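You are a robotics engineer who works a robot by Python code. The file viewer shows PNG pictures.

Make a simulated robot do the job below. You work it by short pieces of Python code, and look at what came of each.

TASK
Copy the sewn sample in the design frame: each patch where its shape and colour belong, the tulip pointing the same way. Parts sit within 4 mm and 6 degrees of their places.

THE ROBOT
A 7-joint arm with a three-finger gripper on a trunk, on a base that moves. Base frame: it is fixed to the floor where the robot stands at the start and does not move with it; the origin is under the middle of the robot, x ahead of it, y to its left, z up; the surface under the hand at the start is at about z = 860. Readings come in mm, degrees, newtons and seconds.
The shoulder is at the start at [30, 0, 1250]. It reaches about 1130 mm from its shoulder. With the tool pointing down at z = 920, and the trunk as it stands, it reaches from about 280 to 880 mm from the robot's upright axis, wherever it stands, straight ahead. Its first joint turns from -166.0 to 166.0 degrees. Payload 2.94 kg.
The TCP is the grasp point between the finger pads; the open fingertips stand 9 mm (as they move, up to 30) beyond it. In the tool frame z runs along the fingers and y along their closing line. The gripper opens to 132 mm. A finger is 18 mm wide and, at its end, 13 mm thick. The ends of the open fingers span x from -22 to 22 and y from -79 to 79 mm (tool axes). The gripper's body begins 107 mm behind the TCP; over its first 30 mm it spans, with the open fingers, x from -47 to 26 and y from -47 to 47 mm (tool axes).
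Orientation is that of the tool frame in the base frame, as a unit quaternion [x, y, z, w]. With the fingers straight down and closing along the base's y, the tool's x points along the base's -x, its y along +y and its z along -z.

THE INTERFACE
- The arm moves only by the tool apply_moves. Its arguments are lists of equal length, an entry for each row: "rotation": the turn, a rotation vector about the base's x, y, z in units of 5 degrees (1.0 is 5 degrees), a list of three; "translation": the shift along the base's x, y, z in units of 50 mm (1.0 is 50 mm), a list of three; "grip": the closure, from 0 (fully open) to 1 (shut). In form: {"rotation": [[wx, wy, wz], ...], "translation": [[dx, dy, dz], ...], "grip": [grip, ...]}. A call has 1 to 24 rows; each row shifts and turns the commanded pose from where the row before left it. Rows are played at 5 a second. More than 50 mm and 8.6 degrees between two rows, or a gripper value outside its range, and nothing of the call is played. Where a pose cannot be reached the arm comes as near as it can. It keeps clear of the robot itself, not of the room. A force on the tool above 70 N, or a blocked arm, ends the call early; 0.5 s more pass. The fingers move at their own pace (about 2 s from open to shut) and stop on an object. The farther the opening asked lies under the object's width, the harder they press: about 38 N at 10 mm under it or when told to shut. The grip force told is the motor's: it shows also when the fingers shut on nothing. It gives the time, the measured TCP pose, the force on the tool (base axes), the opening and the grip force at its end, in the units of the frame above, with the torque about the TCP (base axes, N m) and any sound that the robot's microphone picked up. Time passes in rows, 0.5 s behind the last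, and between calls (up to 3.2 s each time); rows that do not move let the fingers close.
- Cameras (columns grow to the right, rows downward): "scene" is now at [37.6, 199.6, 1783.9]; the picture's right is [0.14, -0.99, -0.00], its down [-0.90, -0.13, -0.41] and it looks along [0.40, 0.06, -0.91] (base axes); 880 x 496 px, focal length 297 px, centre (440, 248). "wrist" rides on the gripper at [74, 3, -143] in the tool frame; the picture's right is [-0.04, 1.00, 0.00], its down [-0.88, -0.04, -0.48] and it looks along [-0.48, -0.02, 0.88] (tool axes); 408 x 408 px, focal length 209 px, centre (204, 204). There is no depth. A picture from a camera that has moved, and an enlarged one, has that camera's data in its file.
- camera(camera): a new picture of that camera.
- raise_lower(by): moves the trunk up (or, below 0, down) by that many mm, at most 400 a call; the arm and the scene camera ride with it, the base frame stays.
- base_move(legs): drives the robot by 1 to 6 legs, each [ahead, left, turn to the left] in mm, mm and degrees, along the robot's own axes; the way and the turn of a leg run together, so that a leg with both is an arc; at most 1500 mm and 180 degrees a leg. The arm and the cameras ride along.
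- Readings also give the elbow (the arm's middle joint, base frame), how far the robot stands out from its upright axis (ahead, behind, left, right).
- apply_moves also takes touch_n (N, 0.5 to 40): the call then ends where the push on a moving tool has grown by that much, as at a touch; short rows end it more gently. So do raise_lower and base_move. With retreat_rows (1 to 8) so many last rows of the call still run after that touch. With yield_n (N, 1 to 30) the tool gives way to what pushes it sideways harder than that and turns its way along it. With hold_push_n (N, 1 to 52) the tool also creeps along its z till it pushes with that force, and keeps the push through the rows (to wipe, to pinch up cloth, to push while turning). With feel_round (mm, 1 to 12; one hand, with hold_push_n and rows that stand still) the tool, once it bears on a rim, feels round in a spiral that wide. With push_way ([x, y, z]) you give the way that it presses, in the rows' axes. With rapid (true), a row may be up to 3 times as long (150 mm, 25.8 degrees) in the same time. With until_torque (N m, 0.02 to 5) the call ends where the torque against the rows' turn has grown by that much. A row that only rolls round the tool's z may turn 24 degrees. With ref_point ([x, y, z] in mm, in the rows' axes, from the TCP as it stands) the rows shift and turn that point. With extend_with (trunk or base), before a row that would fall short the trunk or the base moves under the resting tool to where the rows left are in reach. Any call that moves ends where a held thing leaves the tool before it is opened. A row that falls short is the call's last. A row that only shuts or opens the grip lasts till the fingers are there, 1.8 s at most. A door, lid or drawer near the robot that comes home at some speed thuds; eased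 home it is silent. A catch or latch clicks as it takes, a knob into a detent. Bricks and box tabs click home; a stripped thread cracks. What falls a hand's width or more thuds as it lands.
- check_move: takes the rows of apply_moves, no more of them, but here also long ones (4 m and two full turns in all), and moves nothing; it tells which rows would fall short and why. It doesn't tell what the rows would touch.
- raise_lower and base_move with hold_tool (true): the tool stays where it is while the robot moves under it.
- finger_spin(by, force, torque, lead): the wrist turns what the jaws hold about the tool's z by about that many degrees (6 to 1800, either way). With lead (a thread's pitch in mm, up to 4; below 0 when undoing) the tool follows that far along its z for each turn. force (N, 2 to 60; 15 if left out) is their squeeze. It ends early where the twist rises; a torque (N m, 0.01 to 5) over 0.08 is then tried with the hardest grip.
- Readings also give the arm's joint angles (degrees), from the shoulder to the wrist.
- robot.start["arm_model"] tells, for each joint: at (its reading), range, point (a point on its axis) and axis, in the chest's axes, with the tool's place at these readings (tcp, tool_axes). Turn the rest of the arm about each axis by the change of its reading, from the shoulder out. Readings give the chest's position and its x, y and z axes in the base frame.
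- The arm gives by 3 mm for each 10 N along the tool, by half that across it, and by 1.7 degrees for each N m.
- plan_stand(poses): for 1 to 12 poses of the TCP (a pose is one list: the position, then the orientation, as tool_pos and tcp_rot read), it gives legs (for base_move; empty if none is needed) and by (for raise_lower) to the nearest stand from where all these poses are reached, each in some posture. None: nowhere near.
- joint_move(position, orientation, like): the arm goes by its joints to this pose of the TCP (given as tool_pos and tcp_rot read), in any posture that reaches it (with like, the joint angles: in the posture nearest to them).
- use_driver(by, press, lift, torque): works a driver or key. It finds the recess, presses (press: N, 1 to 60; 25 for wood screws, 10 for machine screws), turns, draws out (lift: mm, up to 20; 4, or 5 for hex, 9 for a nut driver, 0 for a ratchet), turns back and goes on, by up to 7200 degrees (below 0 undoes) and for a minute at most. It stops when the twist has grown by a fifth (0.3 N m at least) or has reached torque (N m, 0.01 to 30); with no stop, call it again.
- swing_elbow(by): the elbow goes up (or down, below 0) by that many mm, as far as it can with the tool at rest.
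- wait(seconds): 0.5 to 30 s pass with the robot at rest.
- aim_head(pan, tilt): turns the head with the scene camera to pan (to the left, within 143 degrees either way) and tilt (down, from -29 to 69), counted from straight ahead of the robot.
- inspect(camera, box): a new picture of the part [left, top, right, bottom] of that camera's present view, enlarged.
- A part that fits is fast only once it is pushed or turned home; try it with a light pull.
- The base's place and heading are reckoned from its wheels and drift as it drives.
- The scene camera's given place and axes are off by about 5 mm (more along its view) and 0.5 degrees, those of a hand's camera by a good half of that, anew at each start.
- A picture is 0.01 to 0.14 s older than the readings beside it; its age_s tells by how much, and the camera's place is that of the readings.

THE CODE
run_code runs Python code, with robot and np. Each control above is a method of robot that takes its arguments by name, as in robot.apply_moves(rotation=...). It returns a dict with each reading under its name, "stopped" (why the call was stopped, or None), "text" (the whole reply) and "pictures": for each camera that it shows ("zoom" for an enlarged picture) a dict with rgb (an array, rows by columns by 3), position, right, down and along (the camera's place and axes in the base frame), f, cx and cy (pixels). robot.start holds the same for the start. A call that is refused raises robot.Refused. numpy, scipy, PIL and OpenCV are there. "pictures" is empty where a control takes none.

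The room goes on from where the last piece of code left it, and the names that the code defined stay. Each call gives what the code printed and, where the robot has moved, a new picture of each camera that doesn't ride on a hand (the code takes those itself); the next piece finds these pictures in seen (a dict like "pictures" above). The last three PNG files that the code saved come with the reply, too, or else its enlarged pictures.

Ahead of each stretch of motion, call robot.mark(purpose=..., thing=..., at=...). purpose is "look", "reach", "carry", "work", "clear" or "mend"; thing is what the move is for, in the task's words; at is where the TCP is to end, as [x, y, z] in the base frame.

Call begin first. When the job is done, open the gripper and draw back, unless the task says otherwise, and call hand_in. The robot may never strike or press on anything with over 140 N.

Request:
begin()

```text
The code runs in /workdir/runs/start0.
clock: 0.0
tool_pos: [539.4, -74.3, 1197.4]
tcp_rot: [0.0, 1.0, -0.001, -0.001]
wrist_force: [-0.8, 0.7, 0.3]
wrist_torque: [0.0, -0.02, 0.02]
gripper_width: 132.5
finger_force: 0.2
joint angles: [8.5, 3.8, 19.7, 100.0, 0.0, 56.4, -8.5]
elbow: [171.9, -20.7, 1659.0]
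trunk travel left (down, up): [-314.0, 226.0]
robot x, y, heading: [-2.6, 0.9, 0.2]
stands out: [594.0, 270.0, 283.0, 270.0]
chest position: [4.7, -0.2, 1249.4]
chest axes: [[1.0, 0.0, -0.0039], [0.0, 1.0, -0.0005], [0.0039, 0.0005, 1.0]]
head pan, tilt: [8.2, 65.7]
at 0 s; pictures: scene
```

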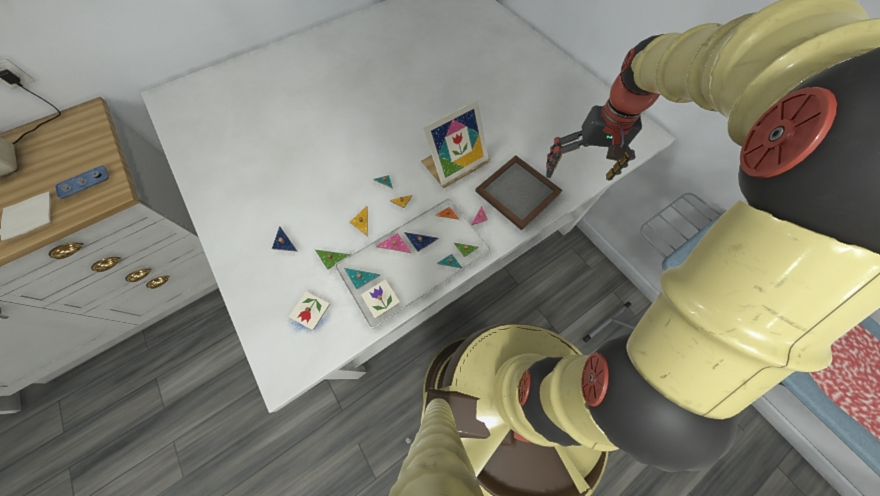

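```python
from PIL import Image
import json
print(robot.start.keys())
for k,v in robot.start.items():
    if k not in('pictures','text'): print(k,v)
sc=robot.start['pictures']['scene']
print({k:v for k,v in sc.items() if k!='rgb'})
def save(p,name,scale=1):
    im=Image.fromarray(p['rgb'] if isinstance(p,dict) else p)
    if scale!=1: im=im.resize((int(im.width*scale),int(im.height*scale)),Image.LANCZOS)
    im.save(name)
z1=robot.inspect(camera='scene',box=[410,95,510,195])['pictures']['zoom']
print({k:v for k,v in z1.items() if k!='rgb'},z1['rgb'].shape)
save(z1,'z1.png')
z2=robot.inspect(camera='scene',box=[255,160,505,345])['pictures']['zoom']
save(z2,'z2.png')
w=robot.camera(camera='wrist')['pictures']['wrist']
save(w,'w.png',2)
```

```text
dict_keys(['stopped', 'text', 'clock', 'tool_pos', 'tcp_rot', 'wrist_force', 'wrist_torque', 'gripper_width', 'finger_force', 'joint angles', 'elbow', 'trunk travel left (down, up)', 'robot x, y, heading', 'stands out', 'chest position', 'chest axes', 'head pan, tilt', 'pictures', 'arm_model'])
stopped None
clock 0.0
tool_pos [539.4, -74.3, 1197.4]
tcp_rot [0.0, 1.0, -0.001, -0.001]
wrist_force [-0.8, 0.7, 0.3]
wrist_torque [0.0, -0.02, 0.02]
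gripper_width 132.5
finger_force 0.2
joint angles [8.5, 3.8, 19.7, 100.0, 0.0, 56.4, -8.5]
elbow [171.9, -20.7, 1659.0]
trunk travel left (down, up) [-314.0, 226.0]
robot x, y, heading [-2.6, 0.9, 0.2]
stands out [594.0, 270.0, 283.0, 270.0]
chest position [4.7, -0.2, 1249.4]
chest axes [[1.0, 0.0, -0.0039], [0.0, 1.0, -0.0005], [0.0039, 0.0005, 1.0]]
head pan, tilt [8.2, 65.7]
arm_model {'at': [8.45, 3.77, 19.74, 99.96, 0.03, 56.37, -8.47], 'range': [[-164.0, 164.0], [-84.0, 118.0], [-26.0, 95.0], [2.0, 147.0], [-164.0, 164.0], [-115.0, 115.0], [-172.0, 172.0]], 'point': [[25.8, -0.5, -176.8], [25.1, -0.6, 1.2], [38.8, -2.9, 224.3], [164.0, -21.7, 413.3], [295.8, -41.2, 375.6], [528.0, -75.5, 221.6], [528.5, -75.5, 151.6]], 'axis': [[0.0039, 0.0005, -1.0], [0.147, 0.9891, 0.001], [0.147, 0.9891, 0.001], [0.147, 0.9891, 0.001], [0.8272, -0.1223, -0.5484], [0.1472, 0.9891, 0.0014], [0.0066, 0.0004, -1.0]], 'slides': [False, False, False, False, False, False, False], 'tcp': [529.8, -75.4, -46.3], 'tool_axes': [[-1.0, 0.0, -0.0066], [0.0, 1.0, 0.0004], [0.0066, 0.0004, -1.0]]}
{'position': array([  37.6,  199.6, 1783.9]), 'right': array([ 1.433e-01, -9.897e-01, -1.000e-04]), 'down': array([-0.9035, -0.1308, -0.4081]), 'along': array([ 0.4039,  0.0586, -0.9129]), 'f': 297.0, 'cx': 440.0, 'cy': 248.0, 'age_s': 0.053}
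{'position': array([  37.6,  199.6, 1783.9]), 'right': array([ 1.433e-01, -9.897e-01, -1.000e-04]), 'down': array([-0.9035, -0.1308, -0.4081]), 'along': array([ 0.4039,  0.0586, -0.9129]), 'f': 1473.2, 'cx': 340.8, 'cy': 758.9, 'age_s': 0.053} (496, 880, 3)
at 0 s; pictures: z1.png, z2.png, w.png
```

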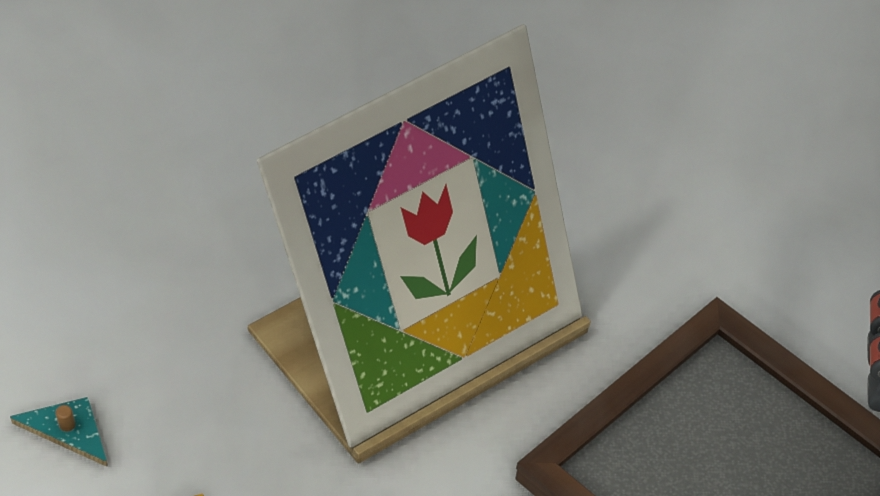

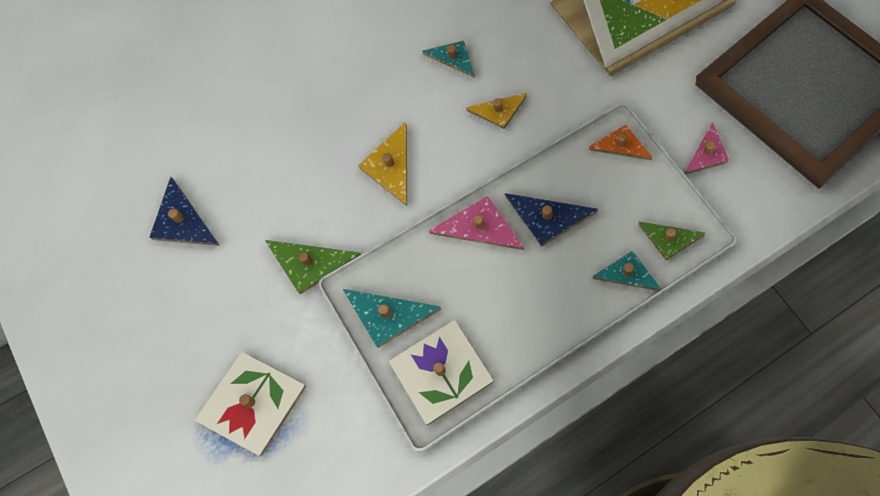

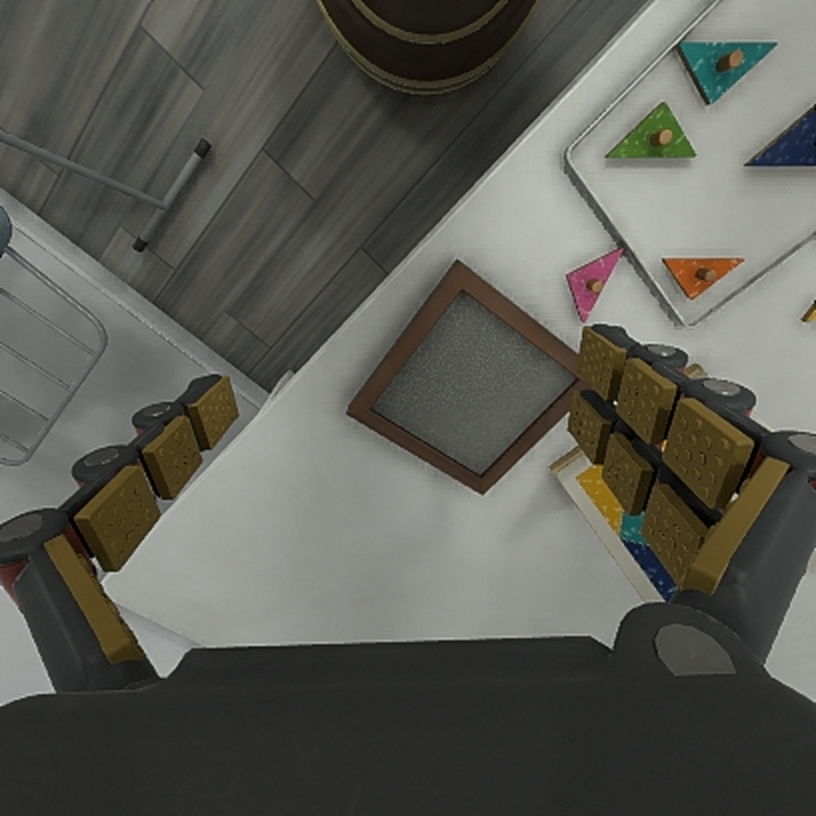

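```python
import cv2, pickle
from scipy.spatial.transform import Rotation as R
def ray(p,u,v):
    d=p['along']+p['right']*(u-p['cx'])/p['f']+p['down']*(v-p['cy'])/p['f']
    return d/np.linalg.norm(d)
def bp(p,u,v,z):
    d=ray(p,u,v); o=np.array(p['position'],float)
    return o+d*(z-o[2])/d[2]
def proj(p,X):
    d=np.asarray(X,float)-p['position']
    return np.stack([p['cx']+p['f']*(d@p['right'])/(d@p['along']),p['cy']+p['f']*(d@p['down'])/(d@p['along'])],-1)
def zoom(cam,cx,cy,w=146,h=None):
    if h is None: h=w*496/880 if cam=='scene' else w
    return robot.inspect(camera=cam,box=[int(round(cx-w/2)),int(round(cy-h/2)),int(round(cx+w/2)),int(round(cy+h/2))])['pictures']['zoom']
S={}
S['frame']=zoom('scene',515,192)
S['mid']=zoom('scene',400,205)
S['tray']=zoom('scene',430,240)
S['left']=zoom('scene',315,250)
S['tulip']=zoom('scene',335,305)
for k in S: print(k,S[k]['f'],S[k]['cx'],S[k]['cy'])
save(S['frame'],'a.png',1.5);save(S['mid'],'b.png',1.5);save(S['tray'],'c.png',1.5)
```

```text
frame 1790.3 -12.1 585.5
mid 1790.3 681.1 507.2
tray 1790.3 500.3 296.2
left 1790.3 1193.4 235.9
tulip 1790.3 1072.9 -95.6
at 0 s; pictures: a.png, b.png, c.png
```

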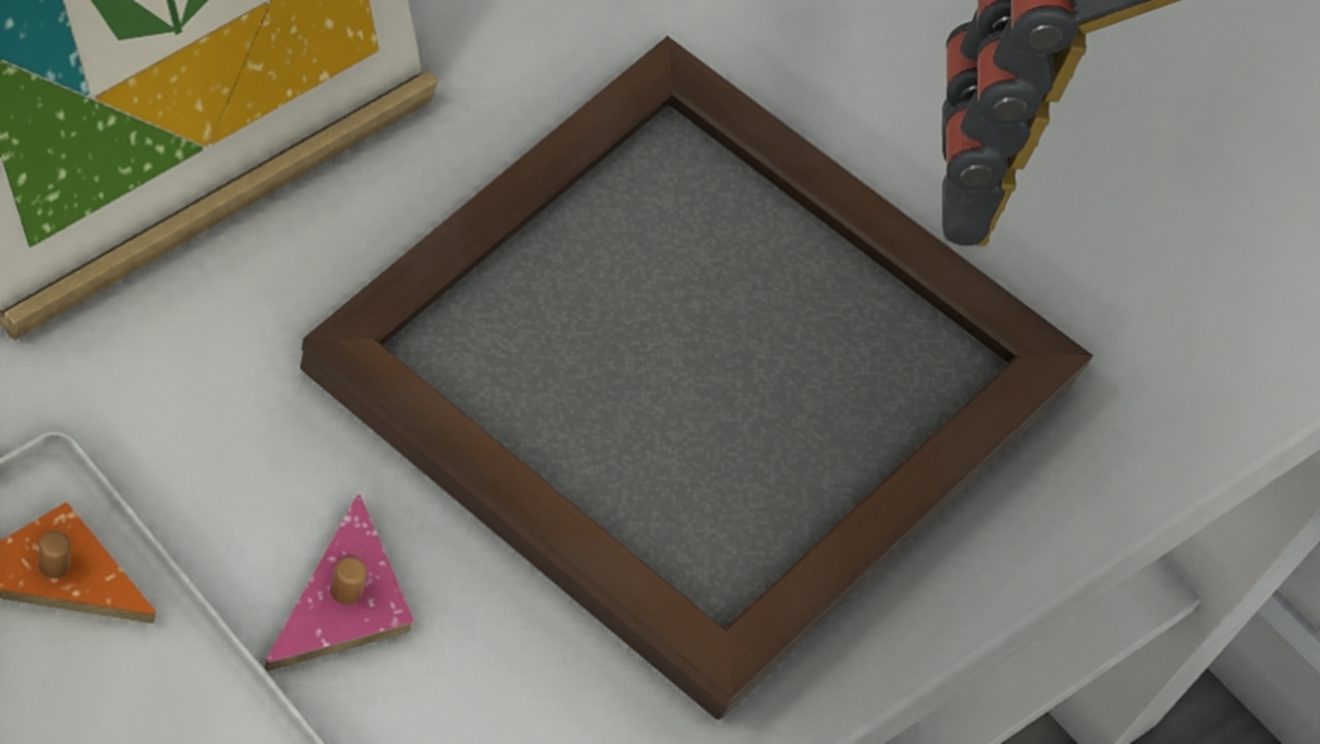

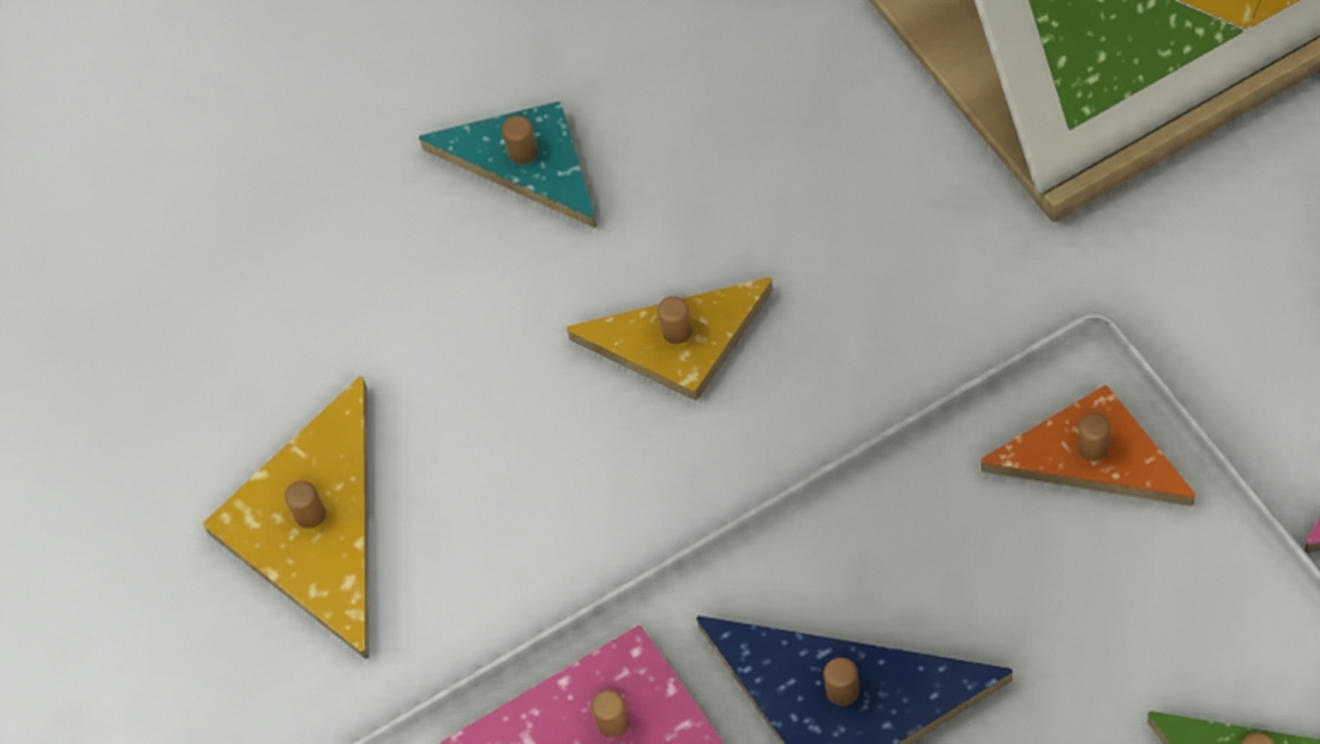

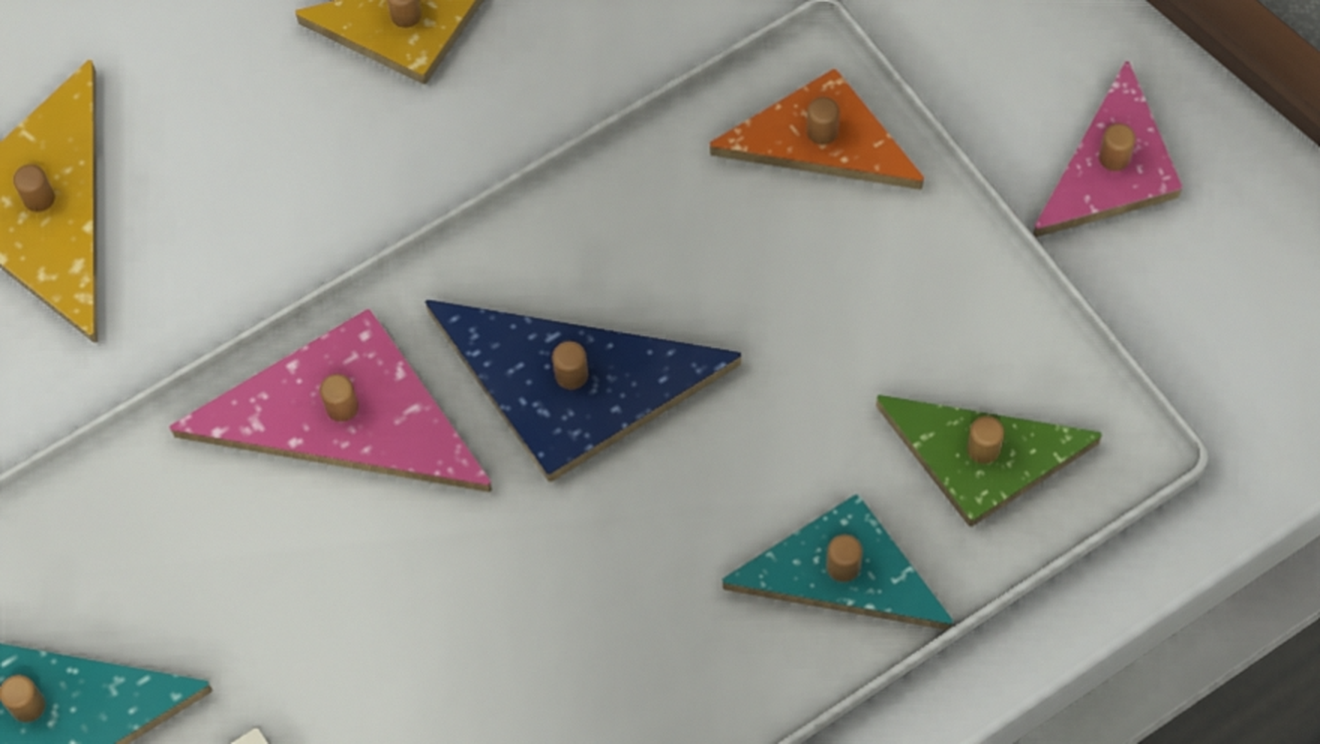

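```python
W0=w
W0f=zoom('wrist',240,185,140)
print({k:v for k,v in W0f.items() if k!='rgb'},W0f['rgb'].shape)
save(S['left'],'a.png',1.5);save(S['tulip'],'b.png',1.5);save(W0f,'c.png',2.5)
```

```text
{'position': array([ 465.3,  -71.1, 1340.3]), 'right': array([ 4.170e-02,  9.992e-01, -3.000e-04]), 'down': array([ 0.8796, -0.0366,  0.4743]), 'along': array([ 0.4739, -0.0201, -0.8803]), 'f': 610.1, 'cx': 99.1, 'cy': 259.4, 'age_s': 0.053} (408, 408, 3)
at 0 s; pictures: a.png, b.png, c.png
```

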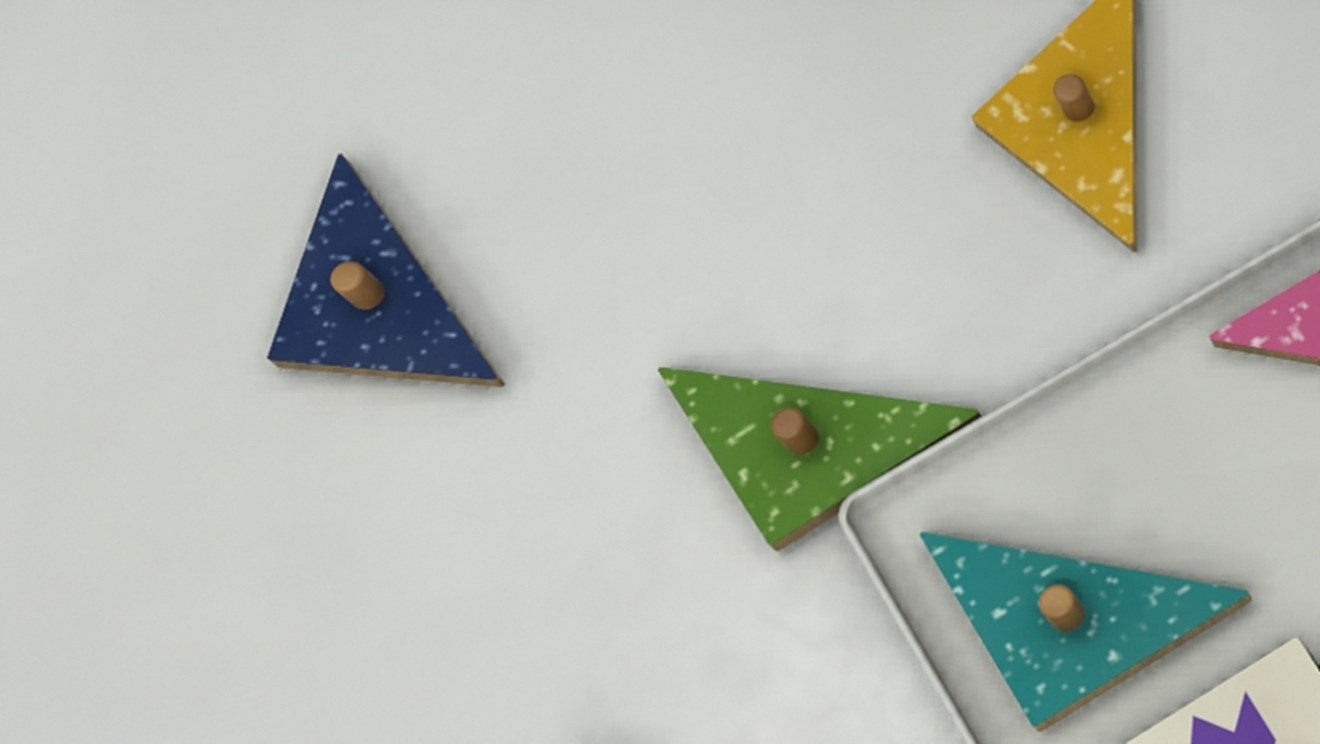

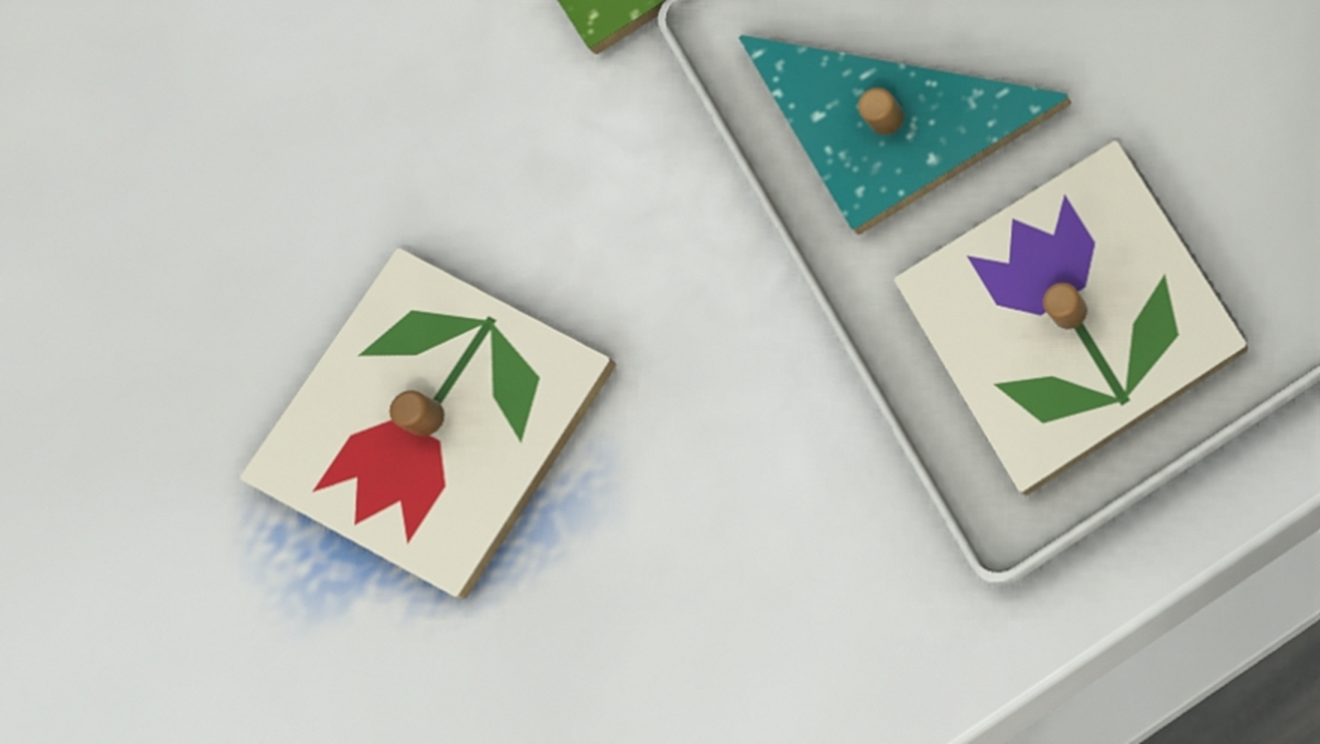

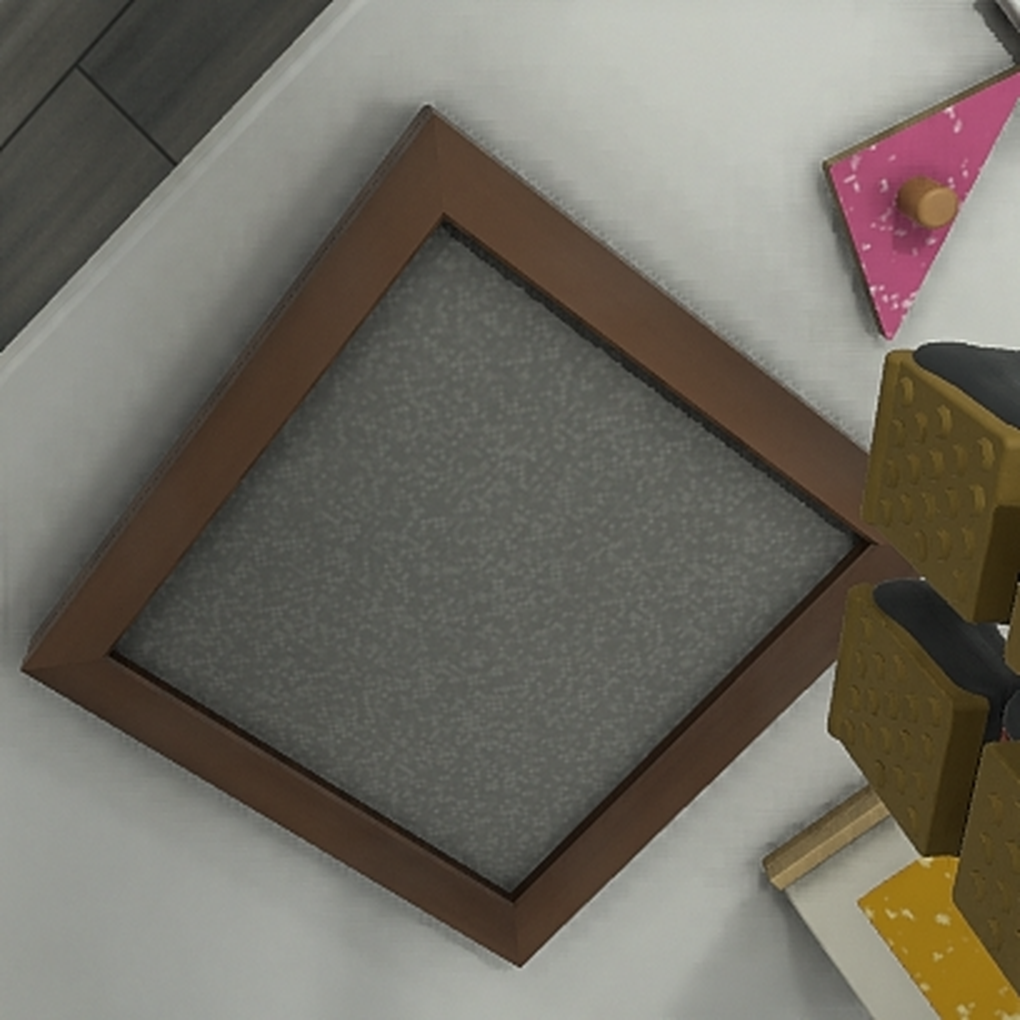

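```python
np.set_printoptions(precision=2,suppress=True,linewidth=150)
def tri(obs):
    A=np.zeros((3,3));b=np.zeros(3)
    for p,u,v in obs:
        d=ray(p,u,v);M=np.eye(3)-np.outer(d,d);A+=M;b+=M@p['position']
    X=np.linalg.solve(A,b)
    e=[np.linalg.norm(np.cross(X-p['position'],ray(p,u,v))) for p,u,v in obs]
    return X,np.array(e)
sF=[(725,630),(1016,356),(670,97),(380,343),(1093,355),(668,36),(412,622),(359,494),(350,571)]
wF=[(443,213),(108,655),(514,903),(877,544),(22,669),(520,967),(829,167),(891,339),(935,207)]
P=[]
for a,b in zip(sF,wF):
    X,e=tri([(S['frame'],a[0]/1.5,a[1]/1.5),(W0f,b[0]/2.5,b[1]/2.5)]);P.append(X);print(X,e)
P=np.array(P)
for i in range(4):
    d=P[(i+1)%4]-P[i];print(np.linalg.norm(d),np.degrees(np.arctan2(d[1],d[0])))
def ortho(p,x0,x1,y0,y1,z,res=0.5):
    # up = +x, left = +y
    xs=np.arange(x1,x0,-res);ys=np.arange(y1,y0,-res)
    X,Y=np.meshgrid(xs,ys,indexing='ij')
    uv=proj(p,np.stack([X,Y,np.full_like(X,z)],-1)).astype(np.float32)-0.5
    return cv2.remap(p['rgb'],uv[...,0],uv[...,1],cv2.INTER_CUBIC)
big=robot.inspect(camera='scene',box=[250,90,600,345])['pictures']['zoom']
save(ortho(big,150,1000,-300,850,865.,1.0),'a.png')
print(bp(S['frame'],18/1.5,338/1.5,860),bp(S['frame'],436/1.5,98/1.5,860))
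print(bp(sc,271,412,860),bp(sc,676,141,860))
```

```text
[571.99 -13.18 887.28] [6.98 6.98]
[ 717.42 -125.1   883.33] [6.62 6.62]
[842.53  18.06 867.36] [5.27 5.27]
[687.18 130.34 882.39] [5.73 5.73]
[ 716.91 -153.2   891.13] [6.61 6.61]
[873.1   21.08 869.75] [5.6 5.6]
[567.86 104.16 869.43] [7.07 7.07]
[622.15 130.42 870.06] [6.93 6.93]
[577.83 131.45 884.35] [7.09 7.09]
183.55041219272982 -37.58426219114413
190.79545606136244 48.849924614246184
192.26535323767183 144.14097446173565
184.0904884144597 -128.74958551673498
[691.04 279.21 860.  ] [840.89 117.29 860.  ]
[-105.7   645.67  860.  ] [1054.76 -621.47  860.  ]
at 0 s; pictures: a.png
```

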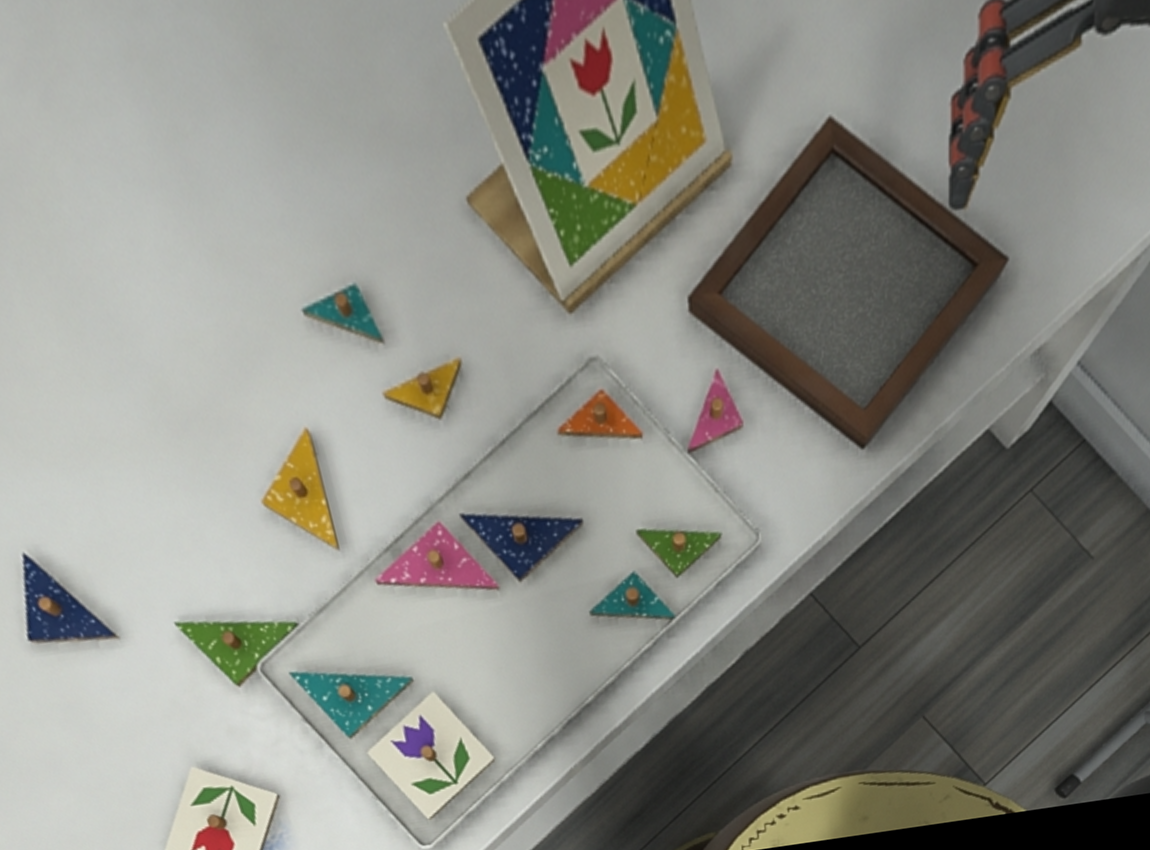

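```python
from scipy import ndimage as ndi
from scipy.optimize import least_squares
def samp(img,uv):
    uv=np.asarray(uv,float)
    return np.stack([ndi.map_coordinates(img[...,c].astype(float),[uv[...,1]-.5,uv[...,0]-.5],order=1,mode='nearest') for c in range(3)],-1)
def edge_pts(img,a,b,n=30,r=4,t0=.08,t1=.92,avg=2):
    a=np.array(a,float);b=np.array(b,float);d=(b-a)/np.linalg.norm(b-a);nn=np.array([-d[1],d[0]])
    s=np.arange(-r,r+.01,.1);out=[]
    for t in np.linspace(t0,t1,n):
        c=a+(b-a)*t
        pr=np.mean([samp(img,c+k*d+s[:,None]*nn) for k in np.linspace(-avg,avg,5)],0)
        g=np.linalg.norm(ndi.gaussian_filter1d(pr,7,axis=0,order=1,mode='nearest'),axis=1)
        i=np.argmax(g);out.append(c+s[i]*nn)
    return np.array(out)
def straight(pts):
    c=pts.mean(0);u,s,vt=np.linalg.svd(pts-c);return (pts-c)@vt[1]
print(straight(edge_pts(sc['rgb'],(141,93),(271,412),r=5)))
print(straight(edge_pts(sc['rgb'],(141,93),(375,2),r=5)))
print(straight(edge_pts(sc['rgb'],(271,412),(676,141),r=5)))
print(straight(edge_pts(W0['rgb'],(322,0),(135,195),r=5)))
print(straight(edge_pts(W0['rgb'],(0,66),(82,103),r=3)))
for pos in ([390,797,880],[390,797,950],[805,10,960],[180,630,880]):
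    r=robot.plan_stand(poses=[pos+[0,1,0,0]]);print(pos,r['text'])
save(sc,'a.png',2)
```

```text
[ 0.02 -0.02  0.03 -0.01 -0.06 -0.1  -0.04 -0.09 -0.03 -0.08 -0.02 -0.06 -0.01  0.25  0.21  0.16  0.12  0.17  0.03 -0.11 -0.06 -0.1  -0.05  0.01
 -0.03  0.02 -0.12  0.04 -0.01 -0.05]
[ 0.18 -0.03  0.15 -0.06  0.12  0.11  0.2   0.28  0.67 -3.84  0.64  0.83  0.61  0.8   0.69  1.27  1.36  1.25 -3.47  1.02  1.3  -3.01 -3.12  1.46
 -3.15 -3.06  1.62  1.61  1.89  1.68]
[-1.83 -1.79  0.75 -1.41 -1.67  0.77  0.71  0.65  0.79  0.83  0.87  0.81  0.65  0.69  0.63  0.67  0.61  0.85  0.49  0.53 -0.93  0.31  0.45 -1.41
 -1.28 -0.84 -1.8   3.24 -1.02 -1.28]
[-0.96 -0.88  1.6   1.58  1.56  1.54 -0.67 -0.69 -0.61 -0.63 -0.65 -0.47 -0.48 -0.5  -0.32 -0.34 -0.26 -0.18 -0.19 -0.11 -0.03 -0.05  0.03  0.11
  0.2   0.18  0.26  0.24  0.32  0.4 ]
[ 2.36 -0.86 -0.99 -1.01 -1.03 -0.96 -1.08 -1.3   1.77  1.65  1.53 -1.3  -1.32 -1.44  1.23  1.11  1.18  1.06  0.94  0.81  0.89 -1.93  0.74  0.62
  0.5   0.37  0.35 -2.07 -2.2   0.38]
[390, 797, 880] legs: [[-150.0, 300.0, 0.0]]
by: -100.0
[390, 797, 950] legs: [[-150.0, 300.0, 0.0]]
by: 0.0
[805, 10, 960] legs: [[75.0, 0.0, 0.0]]
by: 0.0
[180, 630, 880] legs: []
by: 0.0
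at 0 s; pictures: scene, a.png
```

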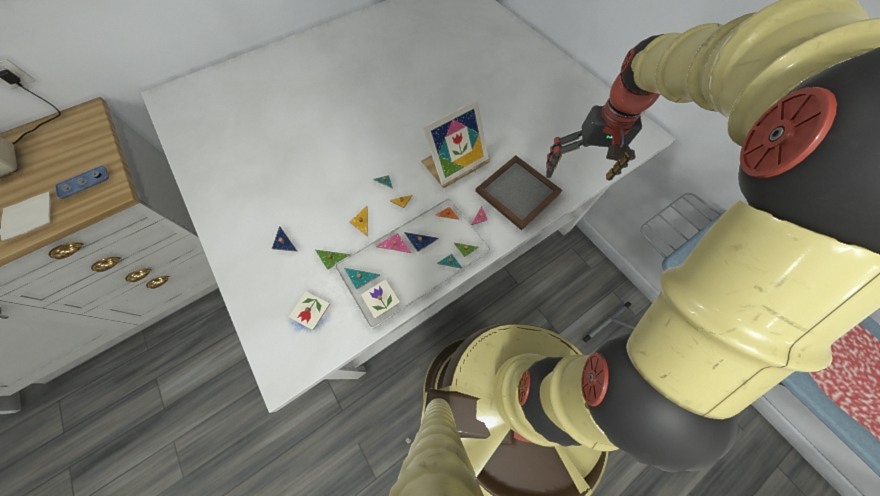

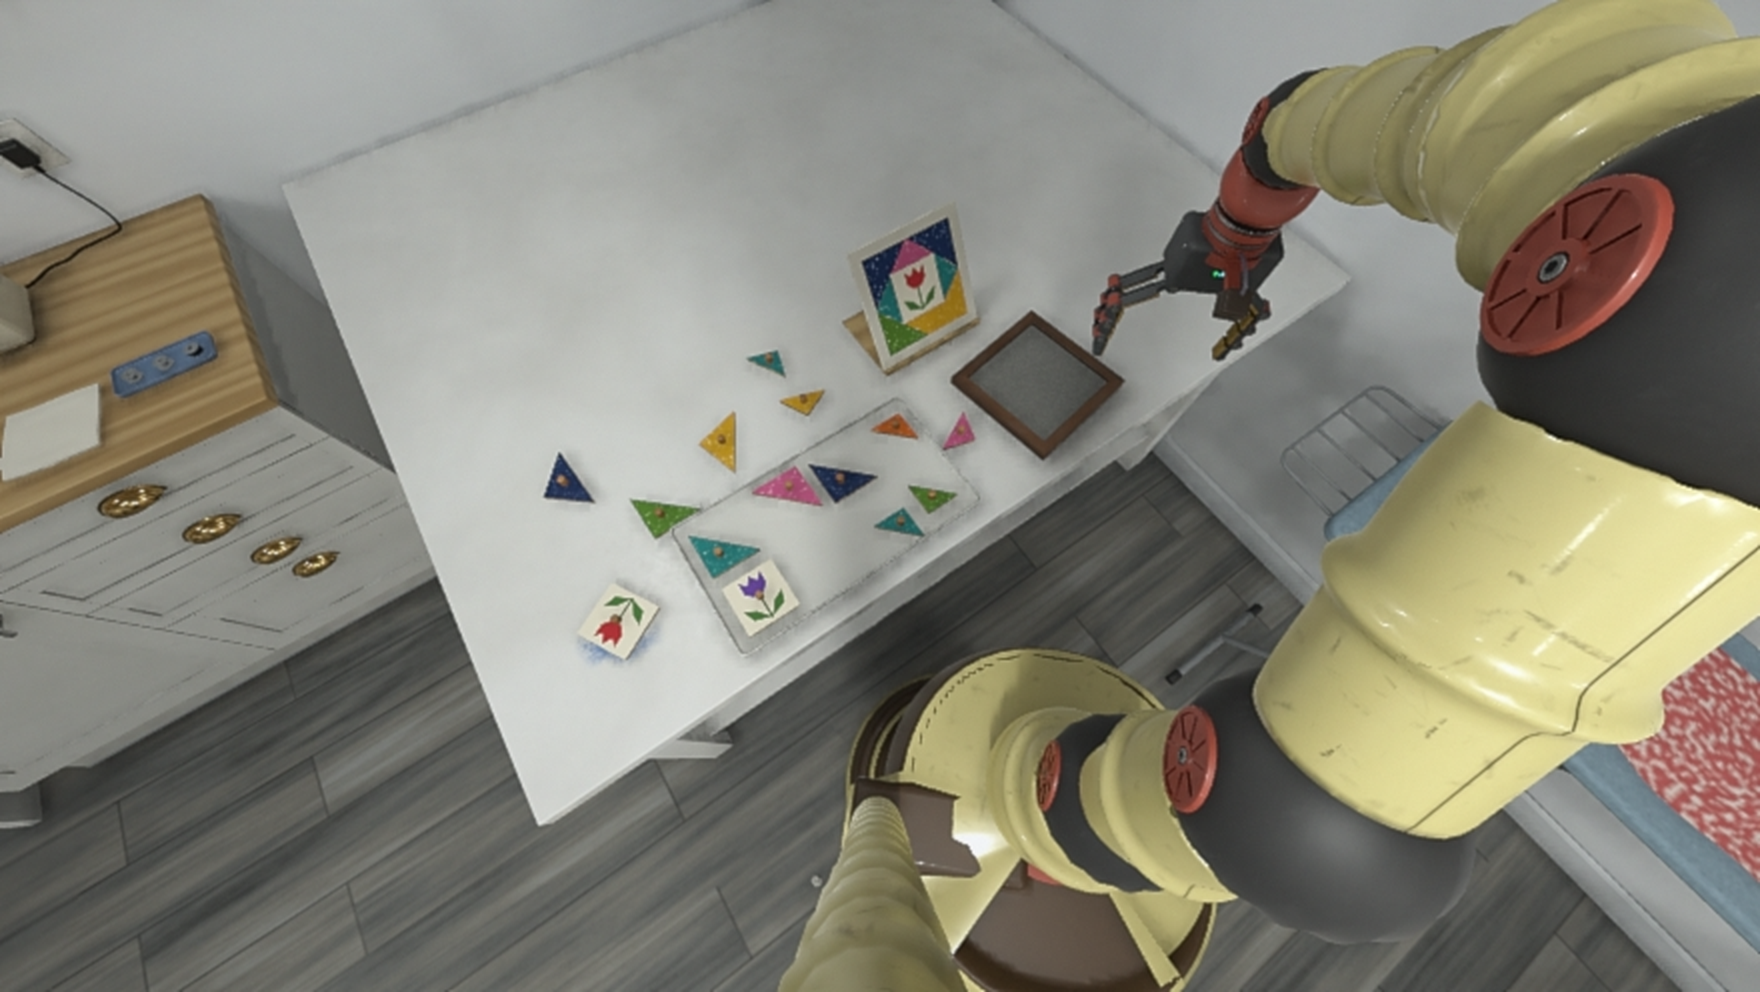

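```python
cur=np.array(robot.start['tool_pos'])
def chk(pos,yaw=0):
    r=robot.check_move(rotation=[[0,0,yaw/5]],translation=[list((np.array(pos)-cur)/50)],grip=[0]);return r['text']
for pos,yaw in (([390,797,880],60),([390,797,950],60),([805,10,960],0),([805,10,880],0),([870,10,920],0),([680,505,880],40),([680,505,950],40),([180,630,880],70),([180,630,880],-40),([180,630,880],170)):
    print(pos,yaw,chk(pos,yaw))
```

```text
[390, 797, 880] 60 would fall short: row 1 (row 1: the arm is stretched; short by 13.0 mm and 1.0 degrees; no clear posture reaches the last pose from here; it does with the base 71.0 mm ahead and 71.0 to the left; it does with the tool turned by [29.0, 8.0, 0.0] degrees about the base axes; with extend_with the robot looks for a place from which the rows are in reach)
[390, 797, 950] 60 would fall short: row 1 (row 1: the arm is stretched; short by 8.0 mm and 0.0 degrees; no clear posture reaches the last pose from here; it does with the base 71.0 mm ahead and 71.0 to the left; it does with the tool turned by [13.0, -7.0, 0.0] degrees about the base axes; with extend_with the robot looks for a place from which the rows are in reach)
[805, 10, 960] 0 every row is in reach
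[805, 10, 880] 0 every row is in reach
[870, 10, 920] 0 every row is in reach
[680, 505, 880] 40 every row is in reach
[680, 505, 950] 40 every row is in reach
[180, 630, 880] 70 every row is in reach
[180, 630, 880] -40 every row is in reach
[180, 630, 880] 170 every row is in reach
at 0 s; pictures: scene
```

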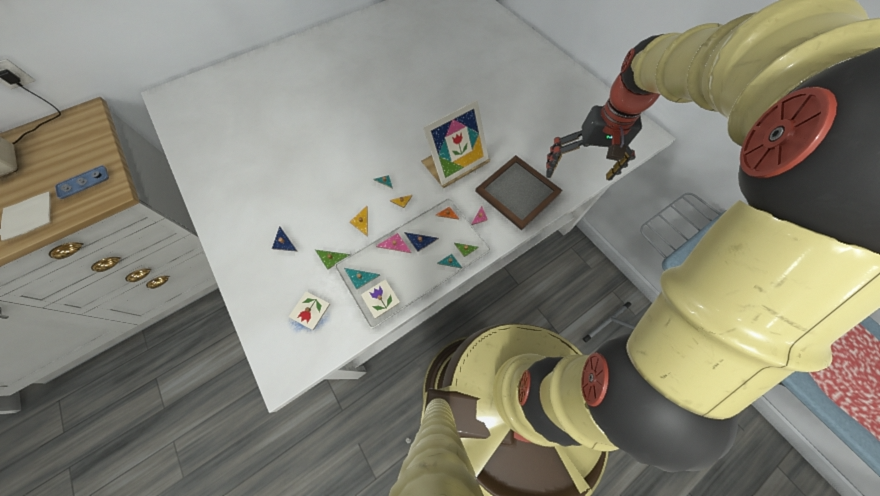

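```python
robot.mark(purpose='reach',thing='patches and design frame (one stand that reaches all)',at=[549,-9,1197])
r=robot.base_move(legs=[[10,65,0]])
print(r['text'])
last=r
```

```text
clock: 1.5
tool_pos: [550.4, -9.1, 1197.6]
tcp_rot: [0.0, 1.0, -0.002, -0.002]
wrist_force: [-0.2, 0.5, 0.6]
wrist_torque: [-0.03, 0.03, 0.01]
gripper_width: 132.5
finger_force: 0.0
joint angles: [8.4, 3.9, 19.7, 99.8, -0.1, 56.5, -8.4]
elbow: [179.9, 45.6, 1661.0]
trunk travel left (down, up): [-314.0, 226.0]
robot x, y, heading: [10.8, 63.6, 0.1]
stands out: [596.0, 278.0, 285.0, 270.0]
chest position: [15.5, 66.0, 1249.6]
chest axes: [[1.0, -0.0008, -0.0042], [0.0008, 1.0, -0.0018], [0.0042, 0.0018, 1.0]]
head pan, tilt: [8.2, 65.7]
at 1 s; pictures: scene
```

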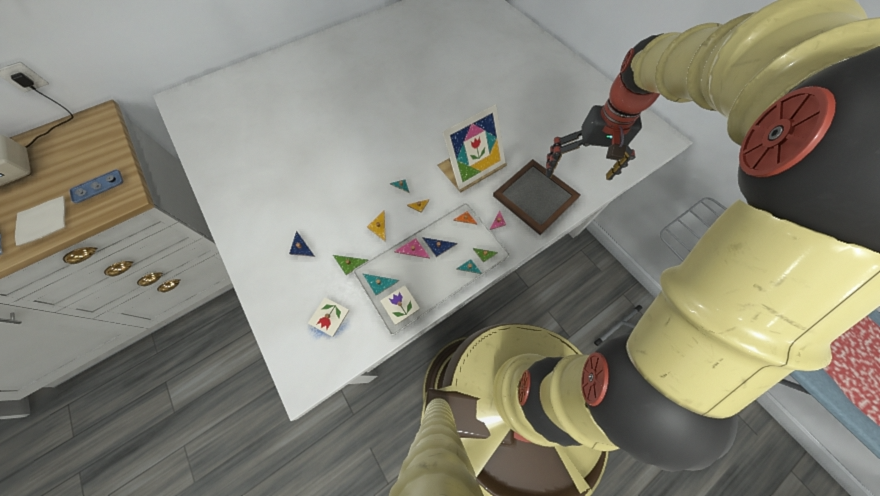

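```python
lib=r'''
import numpy as np, cv2
from PIL import Image
from scipy import ndimage as ndi
from scipy.optimize import least_squares
from scipy.spatial.transform import Rotation as R
CAL={'scene':np.zeros(6),'wrist':np.zeros(6)}
def cor(p,cal=None):
    c=(cal or CAL)[p['cam']]
    M=np.stack([p['right'],p['down'],p['along']],1)
    u,s,vt=np.linalg.svd(M);M=u@vt
    q=dict(p);q['position']=p['position']+M@c[:3]
    M=M@R.from_rotvec(np.radians(c[3:])).as_matrix()
    q['right'],q['down'],q['along']=M.T
    return q
def rot2(a):
    a=np.radians(a);return np.array([[np.cos(a),-np.sin(a)],[np.sin(a),np.cos(a)]])
def shape(kind,L):
    if kind in 'sb':
        h=L/np.sqrt(2);return np.array([[2*h/3,0],[-h/3,h],[-h/3,-h]])
    return np.array([[1,1],[-1,1],[-1,-1],[1,-1]])*L/2
def verts(kind,L,x,y,z,th):
    v=shape(kind,L)@rot2(th).T+[x,y];return np.c_[v,np.full(len(v),z)]
def fitline(pts,thr=0.5):
    best=None;n=len(pts)
    for i in range(n):
        for j in range(i+max(1,n//4),n):
            d=pts[j]-pts[i];d=d/np.linalg.norm(d);e=np.abs((pts-pts[i])@[-d[1],d[0]])
            sc=np.minimum(e,thr*1.5).sum()
            if best is None or sc<best[0]:best=(sc,e<thr*1.5)
    m=best[1]
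    for _ in range(2):
        c=pts[m].mean(0);vt=np.linalg.svd(pts[m]-c)[2];m2=np.abs((pts-c)@vt[1])<thr*1.5
        if m2.sum()>=2:m=m2
    return c,vt[0],m
def inter(l1,l2):
    t=np.linalg.solve(np.stack([l1[1],-l2[1]],1),l2[0]-l1[0]);return l1[0]+t[0]*l1[1]
def edge_in(img,a,b,cen,col,rin=5,rout=5,n=28,t0=.1,t1=.9,thr=22,sg=8):
    """points of the edge a-b: the first strong change of colour going outward from the face"""
    d=(b-a)/np.linalg.norm(b-a);nn=np.array([-d[1],d[0]])
    if nn@((a+b)/2-cen)<0:nn=-nn
    s=np.arange(-rin,rout+.01,.1);out=[];w=np.linalg.norm(b-a)*(t1-t0)/n
    for t in np.linspace(t0,t1,n):
        c=a+(b-a)*t
        if not(2<c[0]<img.shape[1]-2 and 2<c[1]<img.shape[0]-2):continue
        pr=samp(img,c+np.linspace(-w/2,w/2,5)[:,None,None]*d+s[None,:,None]*nn).mean(0)
        c0=pr[:8].mean(0)
        if col is not None and np.linalg.norm(c0/c0.sum()-col/col.sum())>.07:continue
        D=np.linalg.norm(pr-c0,axis=1)
        k=np.nonzero(D>thr)[0]
        if len(k)==0:continue
        g=np.linalg.norm(ndi.gaussian_filter1d(pr,sg,axis=0,order=1,mode='nearest'),axis=1)
        i=k[0]
        while i<len(s)-1 and g[i+1]>g[i]:i+=1
        while i>0 and g[i-1]>g[i]:i-=1
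        if 5<i<len(s)-5:out.append(c+s[i]*nn)
    return np.array(out).reshape(-1,2)
HSV={'pink':((160,175),90,80),'teal':((82,96),120,50),'yellow':((18,27),170,95),'navy':((105,120),100,25),'green':((38,55),120,50),'orange':((6,14),190,130),'cream':((18,40),15,165)}
def mask(img,c):
    h=cv2.cvtColor(cv2.GaussianBlur(img,(0,0),1.0),cv2.COLOR_RGB2HSV);(h0,h1),s0,v0=HSV[c]
    m=(h[...,0]>=h0)&(h[...,0]<=h1)&(h[...,1]>=s0)&(h[...,2]>=v0)
    if c=='cream':m&=h[...,1]<70
    return cv2.morphologyEx(m.astype(np.uint8),cv2.MORPH_OPEN,np.ones((3,3),np.uint8))
def detect(p,colname,pred):
    img=p['rgb'];m=mask(img,colname)
    n,lab,st,cen=cv2.connectedComponentsWithStats(m)
    A=cv2.contourArea(pred.astype(np.float32))
    cand=[i for i in range(1,n) if st[i,4]>.25*A]
    i=min(cand,key=lambda i:np.linalg.norm(cen[i]-pred.mean(0)))
    yy,xx=np.nonzero(lab==i);col=np.median(img[yy,xx],0)
    hull=cv2.convexHull(np.c_[xx,yy].astype(np.float32)+.5)
    if len(pred)==3:V=cv2.minEnclosingTriangle(hull)[1].reshape(3,2).astype(float)
    else:
        for e in np.linspace(.01,.1,20):
            V=cv2.approxPolyDP(hull,e*cv2.arcLength(hull,True),True).reshape(-1,2).astype(float)
            if len(V)==4:break
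    V=np.array([V[np.argmin(np.linalg.norm(V-V.mean(0)-(q-pred.mean(0)),axis=1))] for q in pred])
    for it in range(2):
        E=[];Ls=[]
        for k in range(len(V)):
            pts=edge_in(img,V[k],V[(k+1)%len(V)],V.mean(0),col,rin=5-it,rout=6-2*it)
            c,d,mm=fitline(pts);E.append(pts[mm]);Ls.append((c,d))
        V=np.array([inter(Ls[k-1],Ls[k]) for k in range(len(V))])
    return V,E
def draw(p,polys=(),pts=(),s=2,box=None):
    im=cv2.resize(p['rgb'],None,fx=s,fy=s,interpolation=cv2.INTER_CUBIC)
    for V in polys:cv2.polylines(im,[np.round((np.asarray(V)*s-.5)*16).astype(np.int32)],True,(255,0,0),1,cv2.LINE_AA,4)
    for E in pts:
        for q in np.asarray(E).reshape(-1,2):cv2.circle(im,tuple(int(a) for a in np.round((q*s-.5)*16)),20,(0,255,255),-1,cv2.LINE_AA,4)
    if box is not None:im=im[max(0,int(box[1]*s)):int(box[3]*s),max(0,int(box[0]*s)):int(box[2]*s)]
    return im
'''
exec(lib)
def shot(cam):
    p=robot.camera(camera=cam)['pictures'][cam];p['cam']=cam;return p
def zoom(cam,cx,cy,w=146,h=None):
    Wd,H=(880,496) if cam=='scene' else (408,408)
    if h is None: h=w*H/Wd
    w=int(round(w));h=int(round(h))
    l=int(np.clip(round(cx-w/2),0,Wd-w));t=int(np.clip(round(cy-h/2),0,H-h))
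    p=robot.inspect(camera=cam,box=[l,t,l+w,t+h])['pictures']['zoom'];p['cam']=cam;return p
def o2w(px,py): return np.array([1000-py,850-px],float)
init={'pink_s':('s','pink','table',[(743,424),(717,370),(690,448)]),
'teal_s1':('s','teal','table',[(356,284),(303,311),(383,340)]),
'teal_s2':('s','teal','tray',[(634,572),(590,613),(674,618)]),
'yellow_s':('s','yellow','table',[(440,416),(384,393),(461,358)]),
'yellow_b':('b','yellow','table',[(262,501),(306,428),(338,547)]),
'navy_1':('b','navy','table',[(27,640),(23,553),(117,635)]),
'navy_2':('b','navy','tray',[(520,579),(460,514),(582,520)]),
'green_b':('b','green','table',[(239,684),(175,622),(299,623)]),
'orange_s':('s','orange','tray',[(602,390),(559,432),(642,436)]),
'green_s':('s','green','tray',[(676,575),(637,530),(721,534)]),
'pink_b':('b','pink','tray',[(439,522),(376,582),(499,588)]),
'teal_b':('b','teal','tray',[(349,736),(289,672),(412,678)])}
PC={}
for k,(kind,c,on,v) in init.items():
    v=np.array([o2w(*a) for a in v]);cen=v.mean(0);d=v[0]-cen
    PC[k]=dict(kind=kind,col=c,on=on,pose=np.r_[cen,np.degrees(np.arctan2(d[1],d[0]))])
PC['tulip']=dict(kind='q',col='cream',on='table',pose=np.r_[o2w(222,825),161.])
G=dict(s=59.,b=87.,q=88.,table=865.,tray=867.)
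def pv(k): 
    a=PC[k];return verts(a['kind'],G[a['kind']],a['pose'][0],a['pose'][1],G[a['on']],a['pose'][2])
s1=shot('scene');OBS=[];tiles=[]
for k in PC:
    c=proj(s1,pv(k)).mean(0);p=zoom('scene',*c)
    try:
        V,E=detect(p,PC[k]['col'],proj(p,pv(k)))
    except Exception as e: print(k,'fail',e);continue
    OBS.append(dict(p=p,k=k,V=V,E=E,view='s1'))
    X=np.array([bp(p,*q,G[PC[k]['on']]) for q in V])
    print(k,X.mean(0),np.linalg.norm(X-np.roll(X,-1,0),axis=1),[len(e) for e in E])
    c=V.mean(0);tiles.append(cv2.resize(draw(p,[V],E,2,[c[0]-150,c[1]-150,c[0]+150,c[1]+150]),(480,480)))
while len(tiles)%4: tiles.append(np.zeros_like(tiles[0]))
save(np.vstack([np.hstack(tiles[i:i+4]) for i in range(0,len(tiles),4)]),'a.png')
w1=shot('wrist');save(w1,'b.png',2)
```

```text
pink_s [587.05 133.8  865.  ] [62.91 88.98 62.87] [23, 23, 26]
teal_s1 [690.04 503.2  865.  ] [62.67 89.03 63.07] [19, 24, 21]
teal_s2 [400.11 217.1  867.  ] [62.62 88.49 62.62] [23, 23, 21]
yellow_s [612.56 422.54 865.  ] [62.64 88.57 62.89] [24, 17, 27]
yellow_b [509.03 548.1  865.  ] [ 89.49 126.7   89.39] [24, 24, 24]
navy_1 [392.12 793.94 865.  ] [ 89.68 127.31  89.79] [20, 28, 23]
navy_2 [462.53 328.83 867.  ] [ 89.52 126.65  89.7 ] [21, 28, 23]
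green_b [358.17 614.36 865.  ] [ 88.75 125.74  89.37] [18, 26, 26]
orange_s [581.17 265.94 867.  ] [57.97 41.19 41.2 ] [22, 24, 3]
green_s [454.19 171.3  867.  ] [62.46 87.84 62.6 ] [23, 24, 24]
pink_b [437.17 411.97 867.  ] [ 89.54 126.53  89.6 ] [24, 26, 28]
teal_b [305.01 499.39 867.  ] [ 88.99 126.16  89.46] [24, 27, 25]
tulip [178.22 629.2  865.  ] [89.75 90.07 89.74 90.03] [28, 28, 28, 28]
at 1 s; pictures: a.png, b.png
```

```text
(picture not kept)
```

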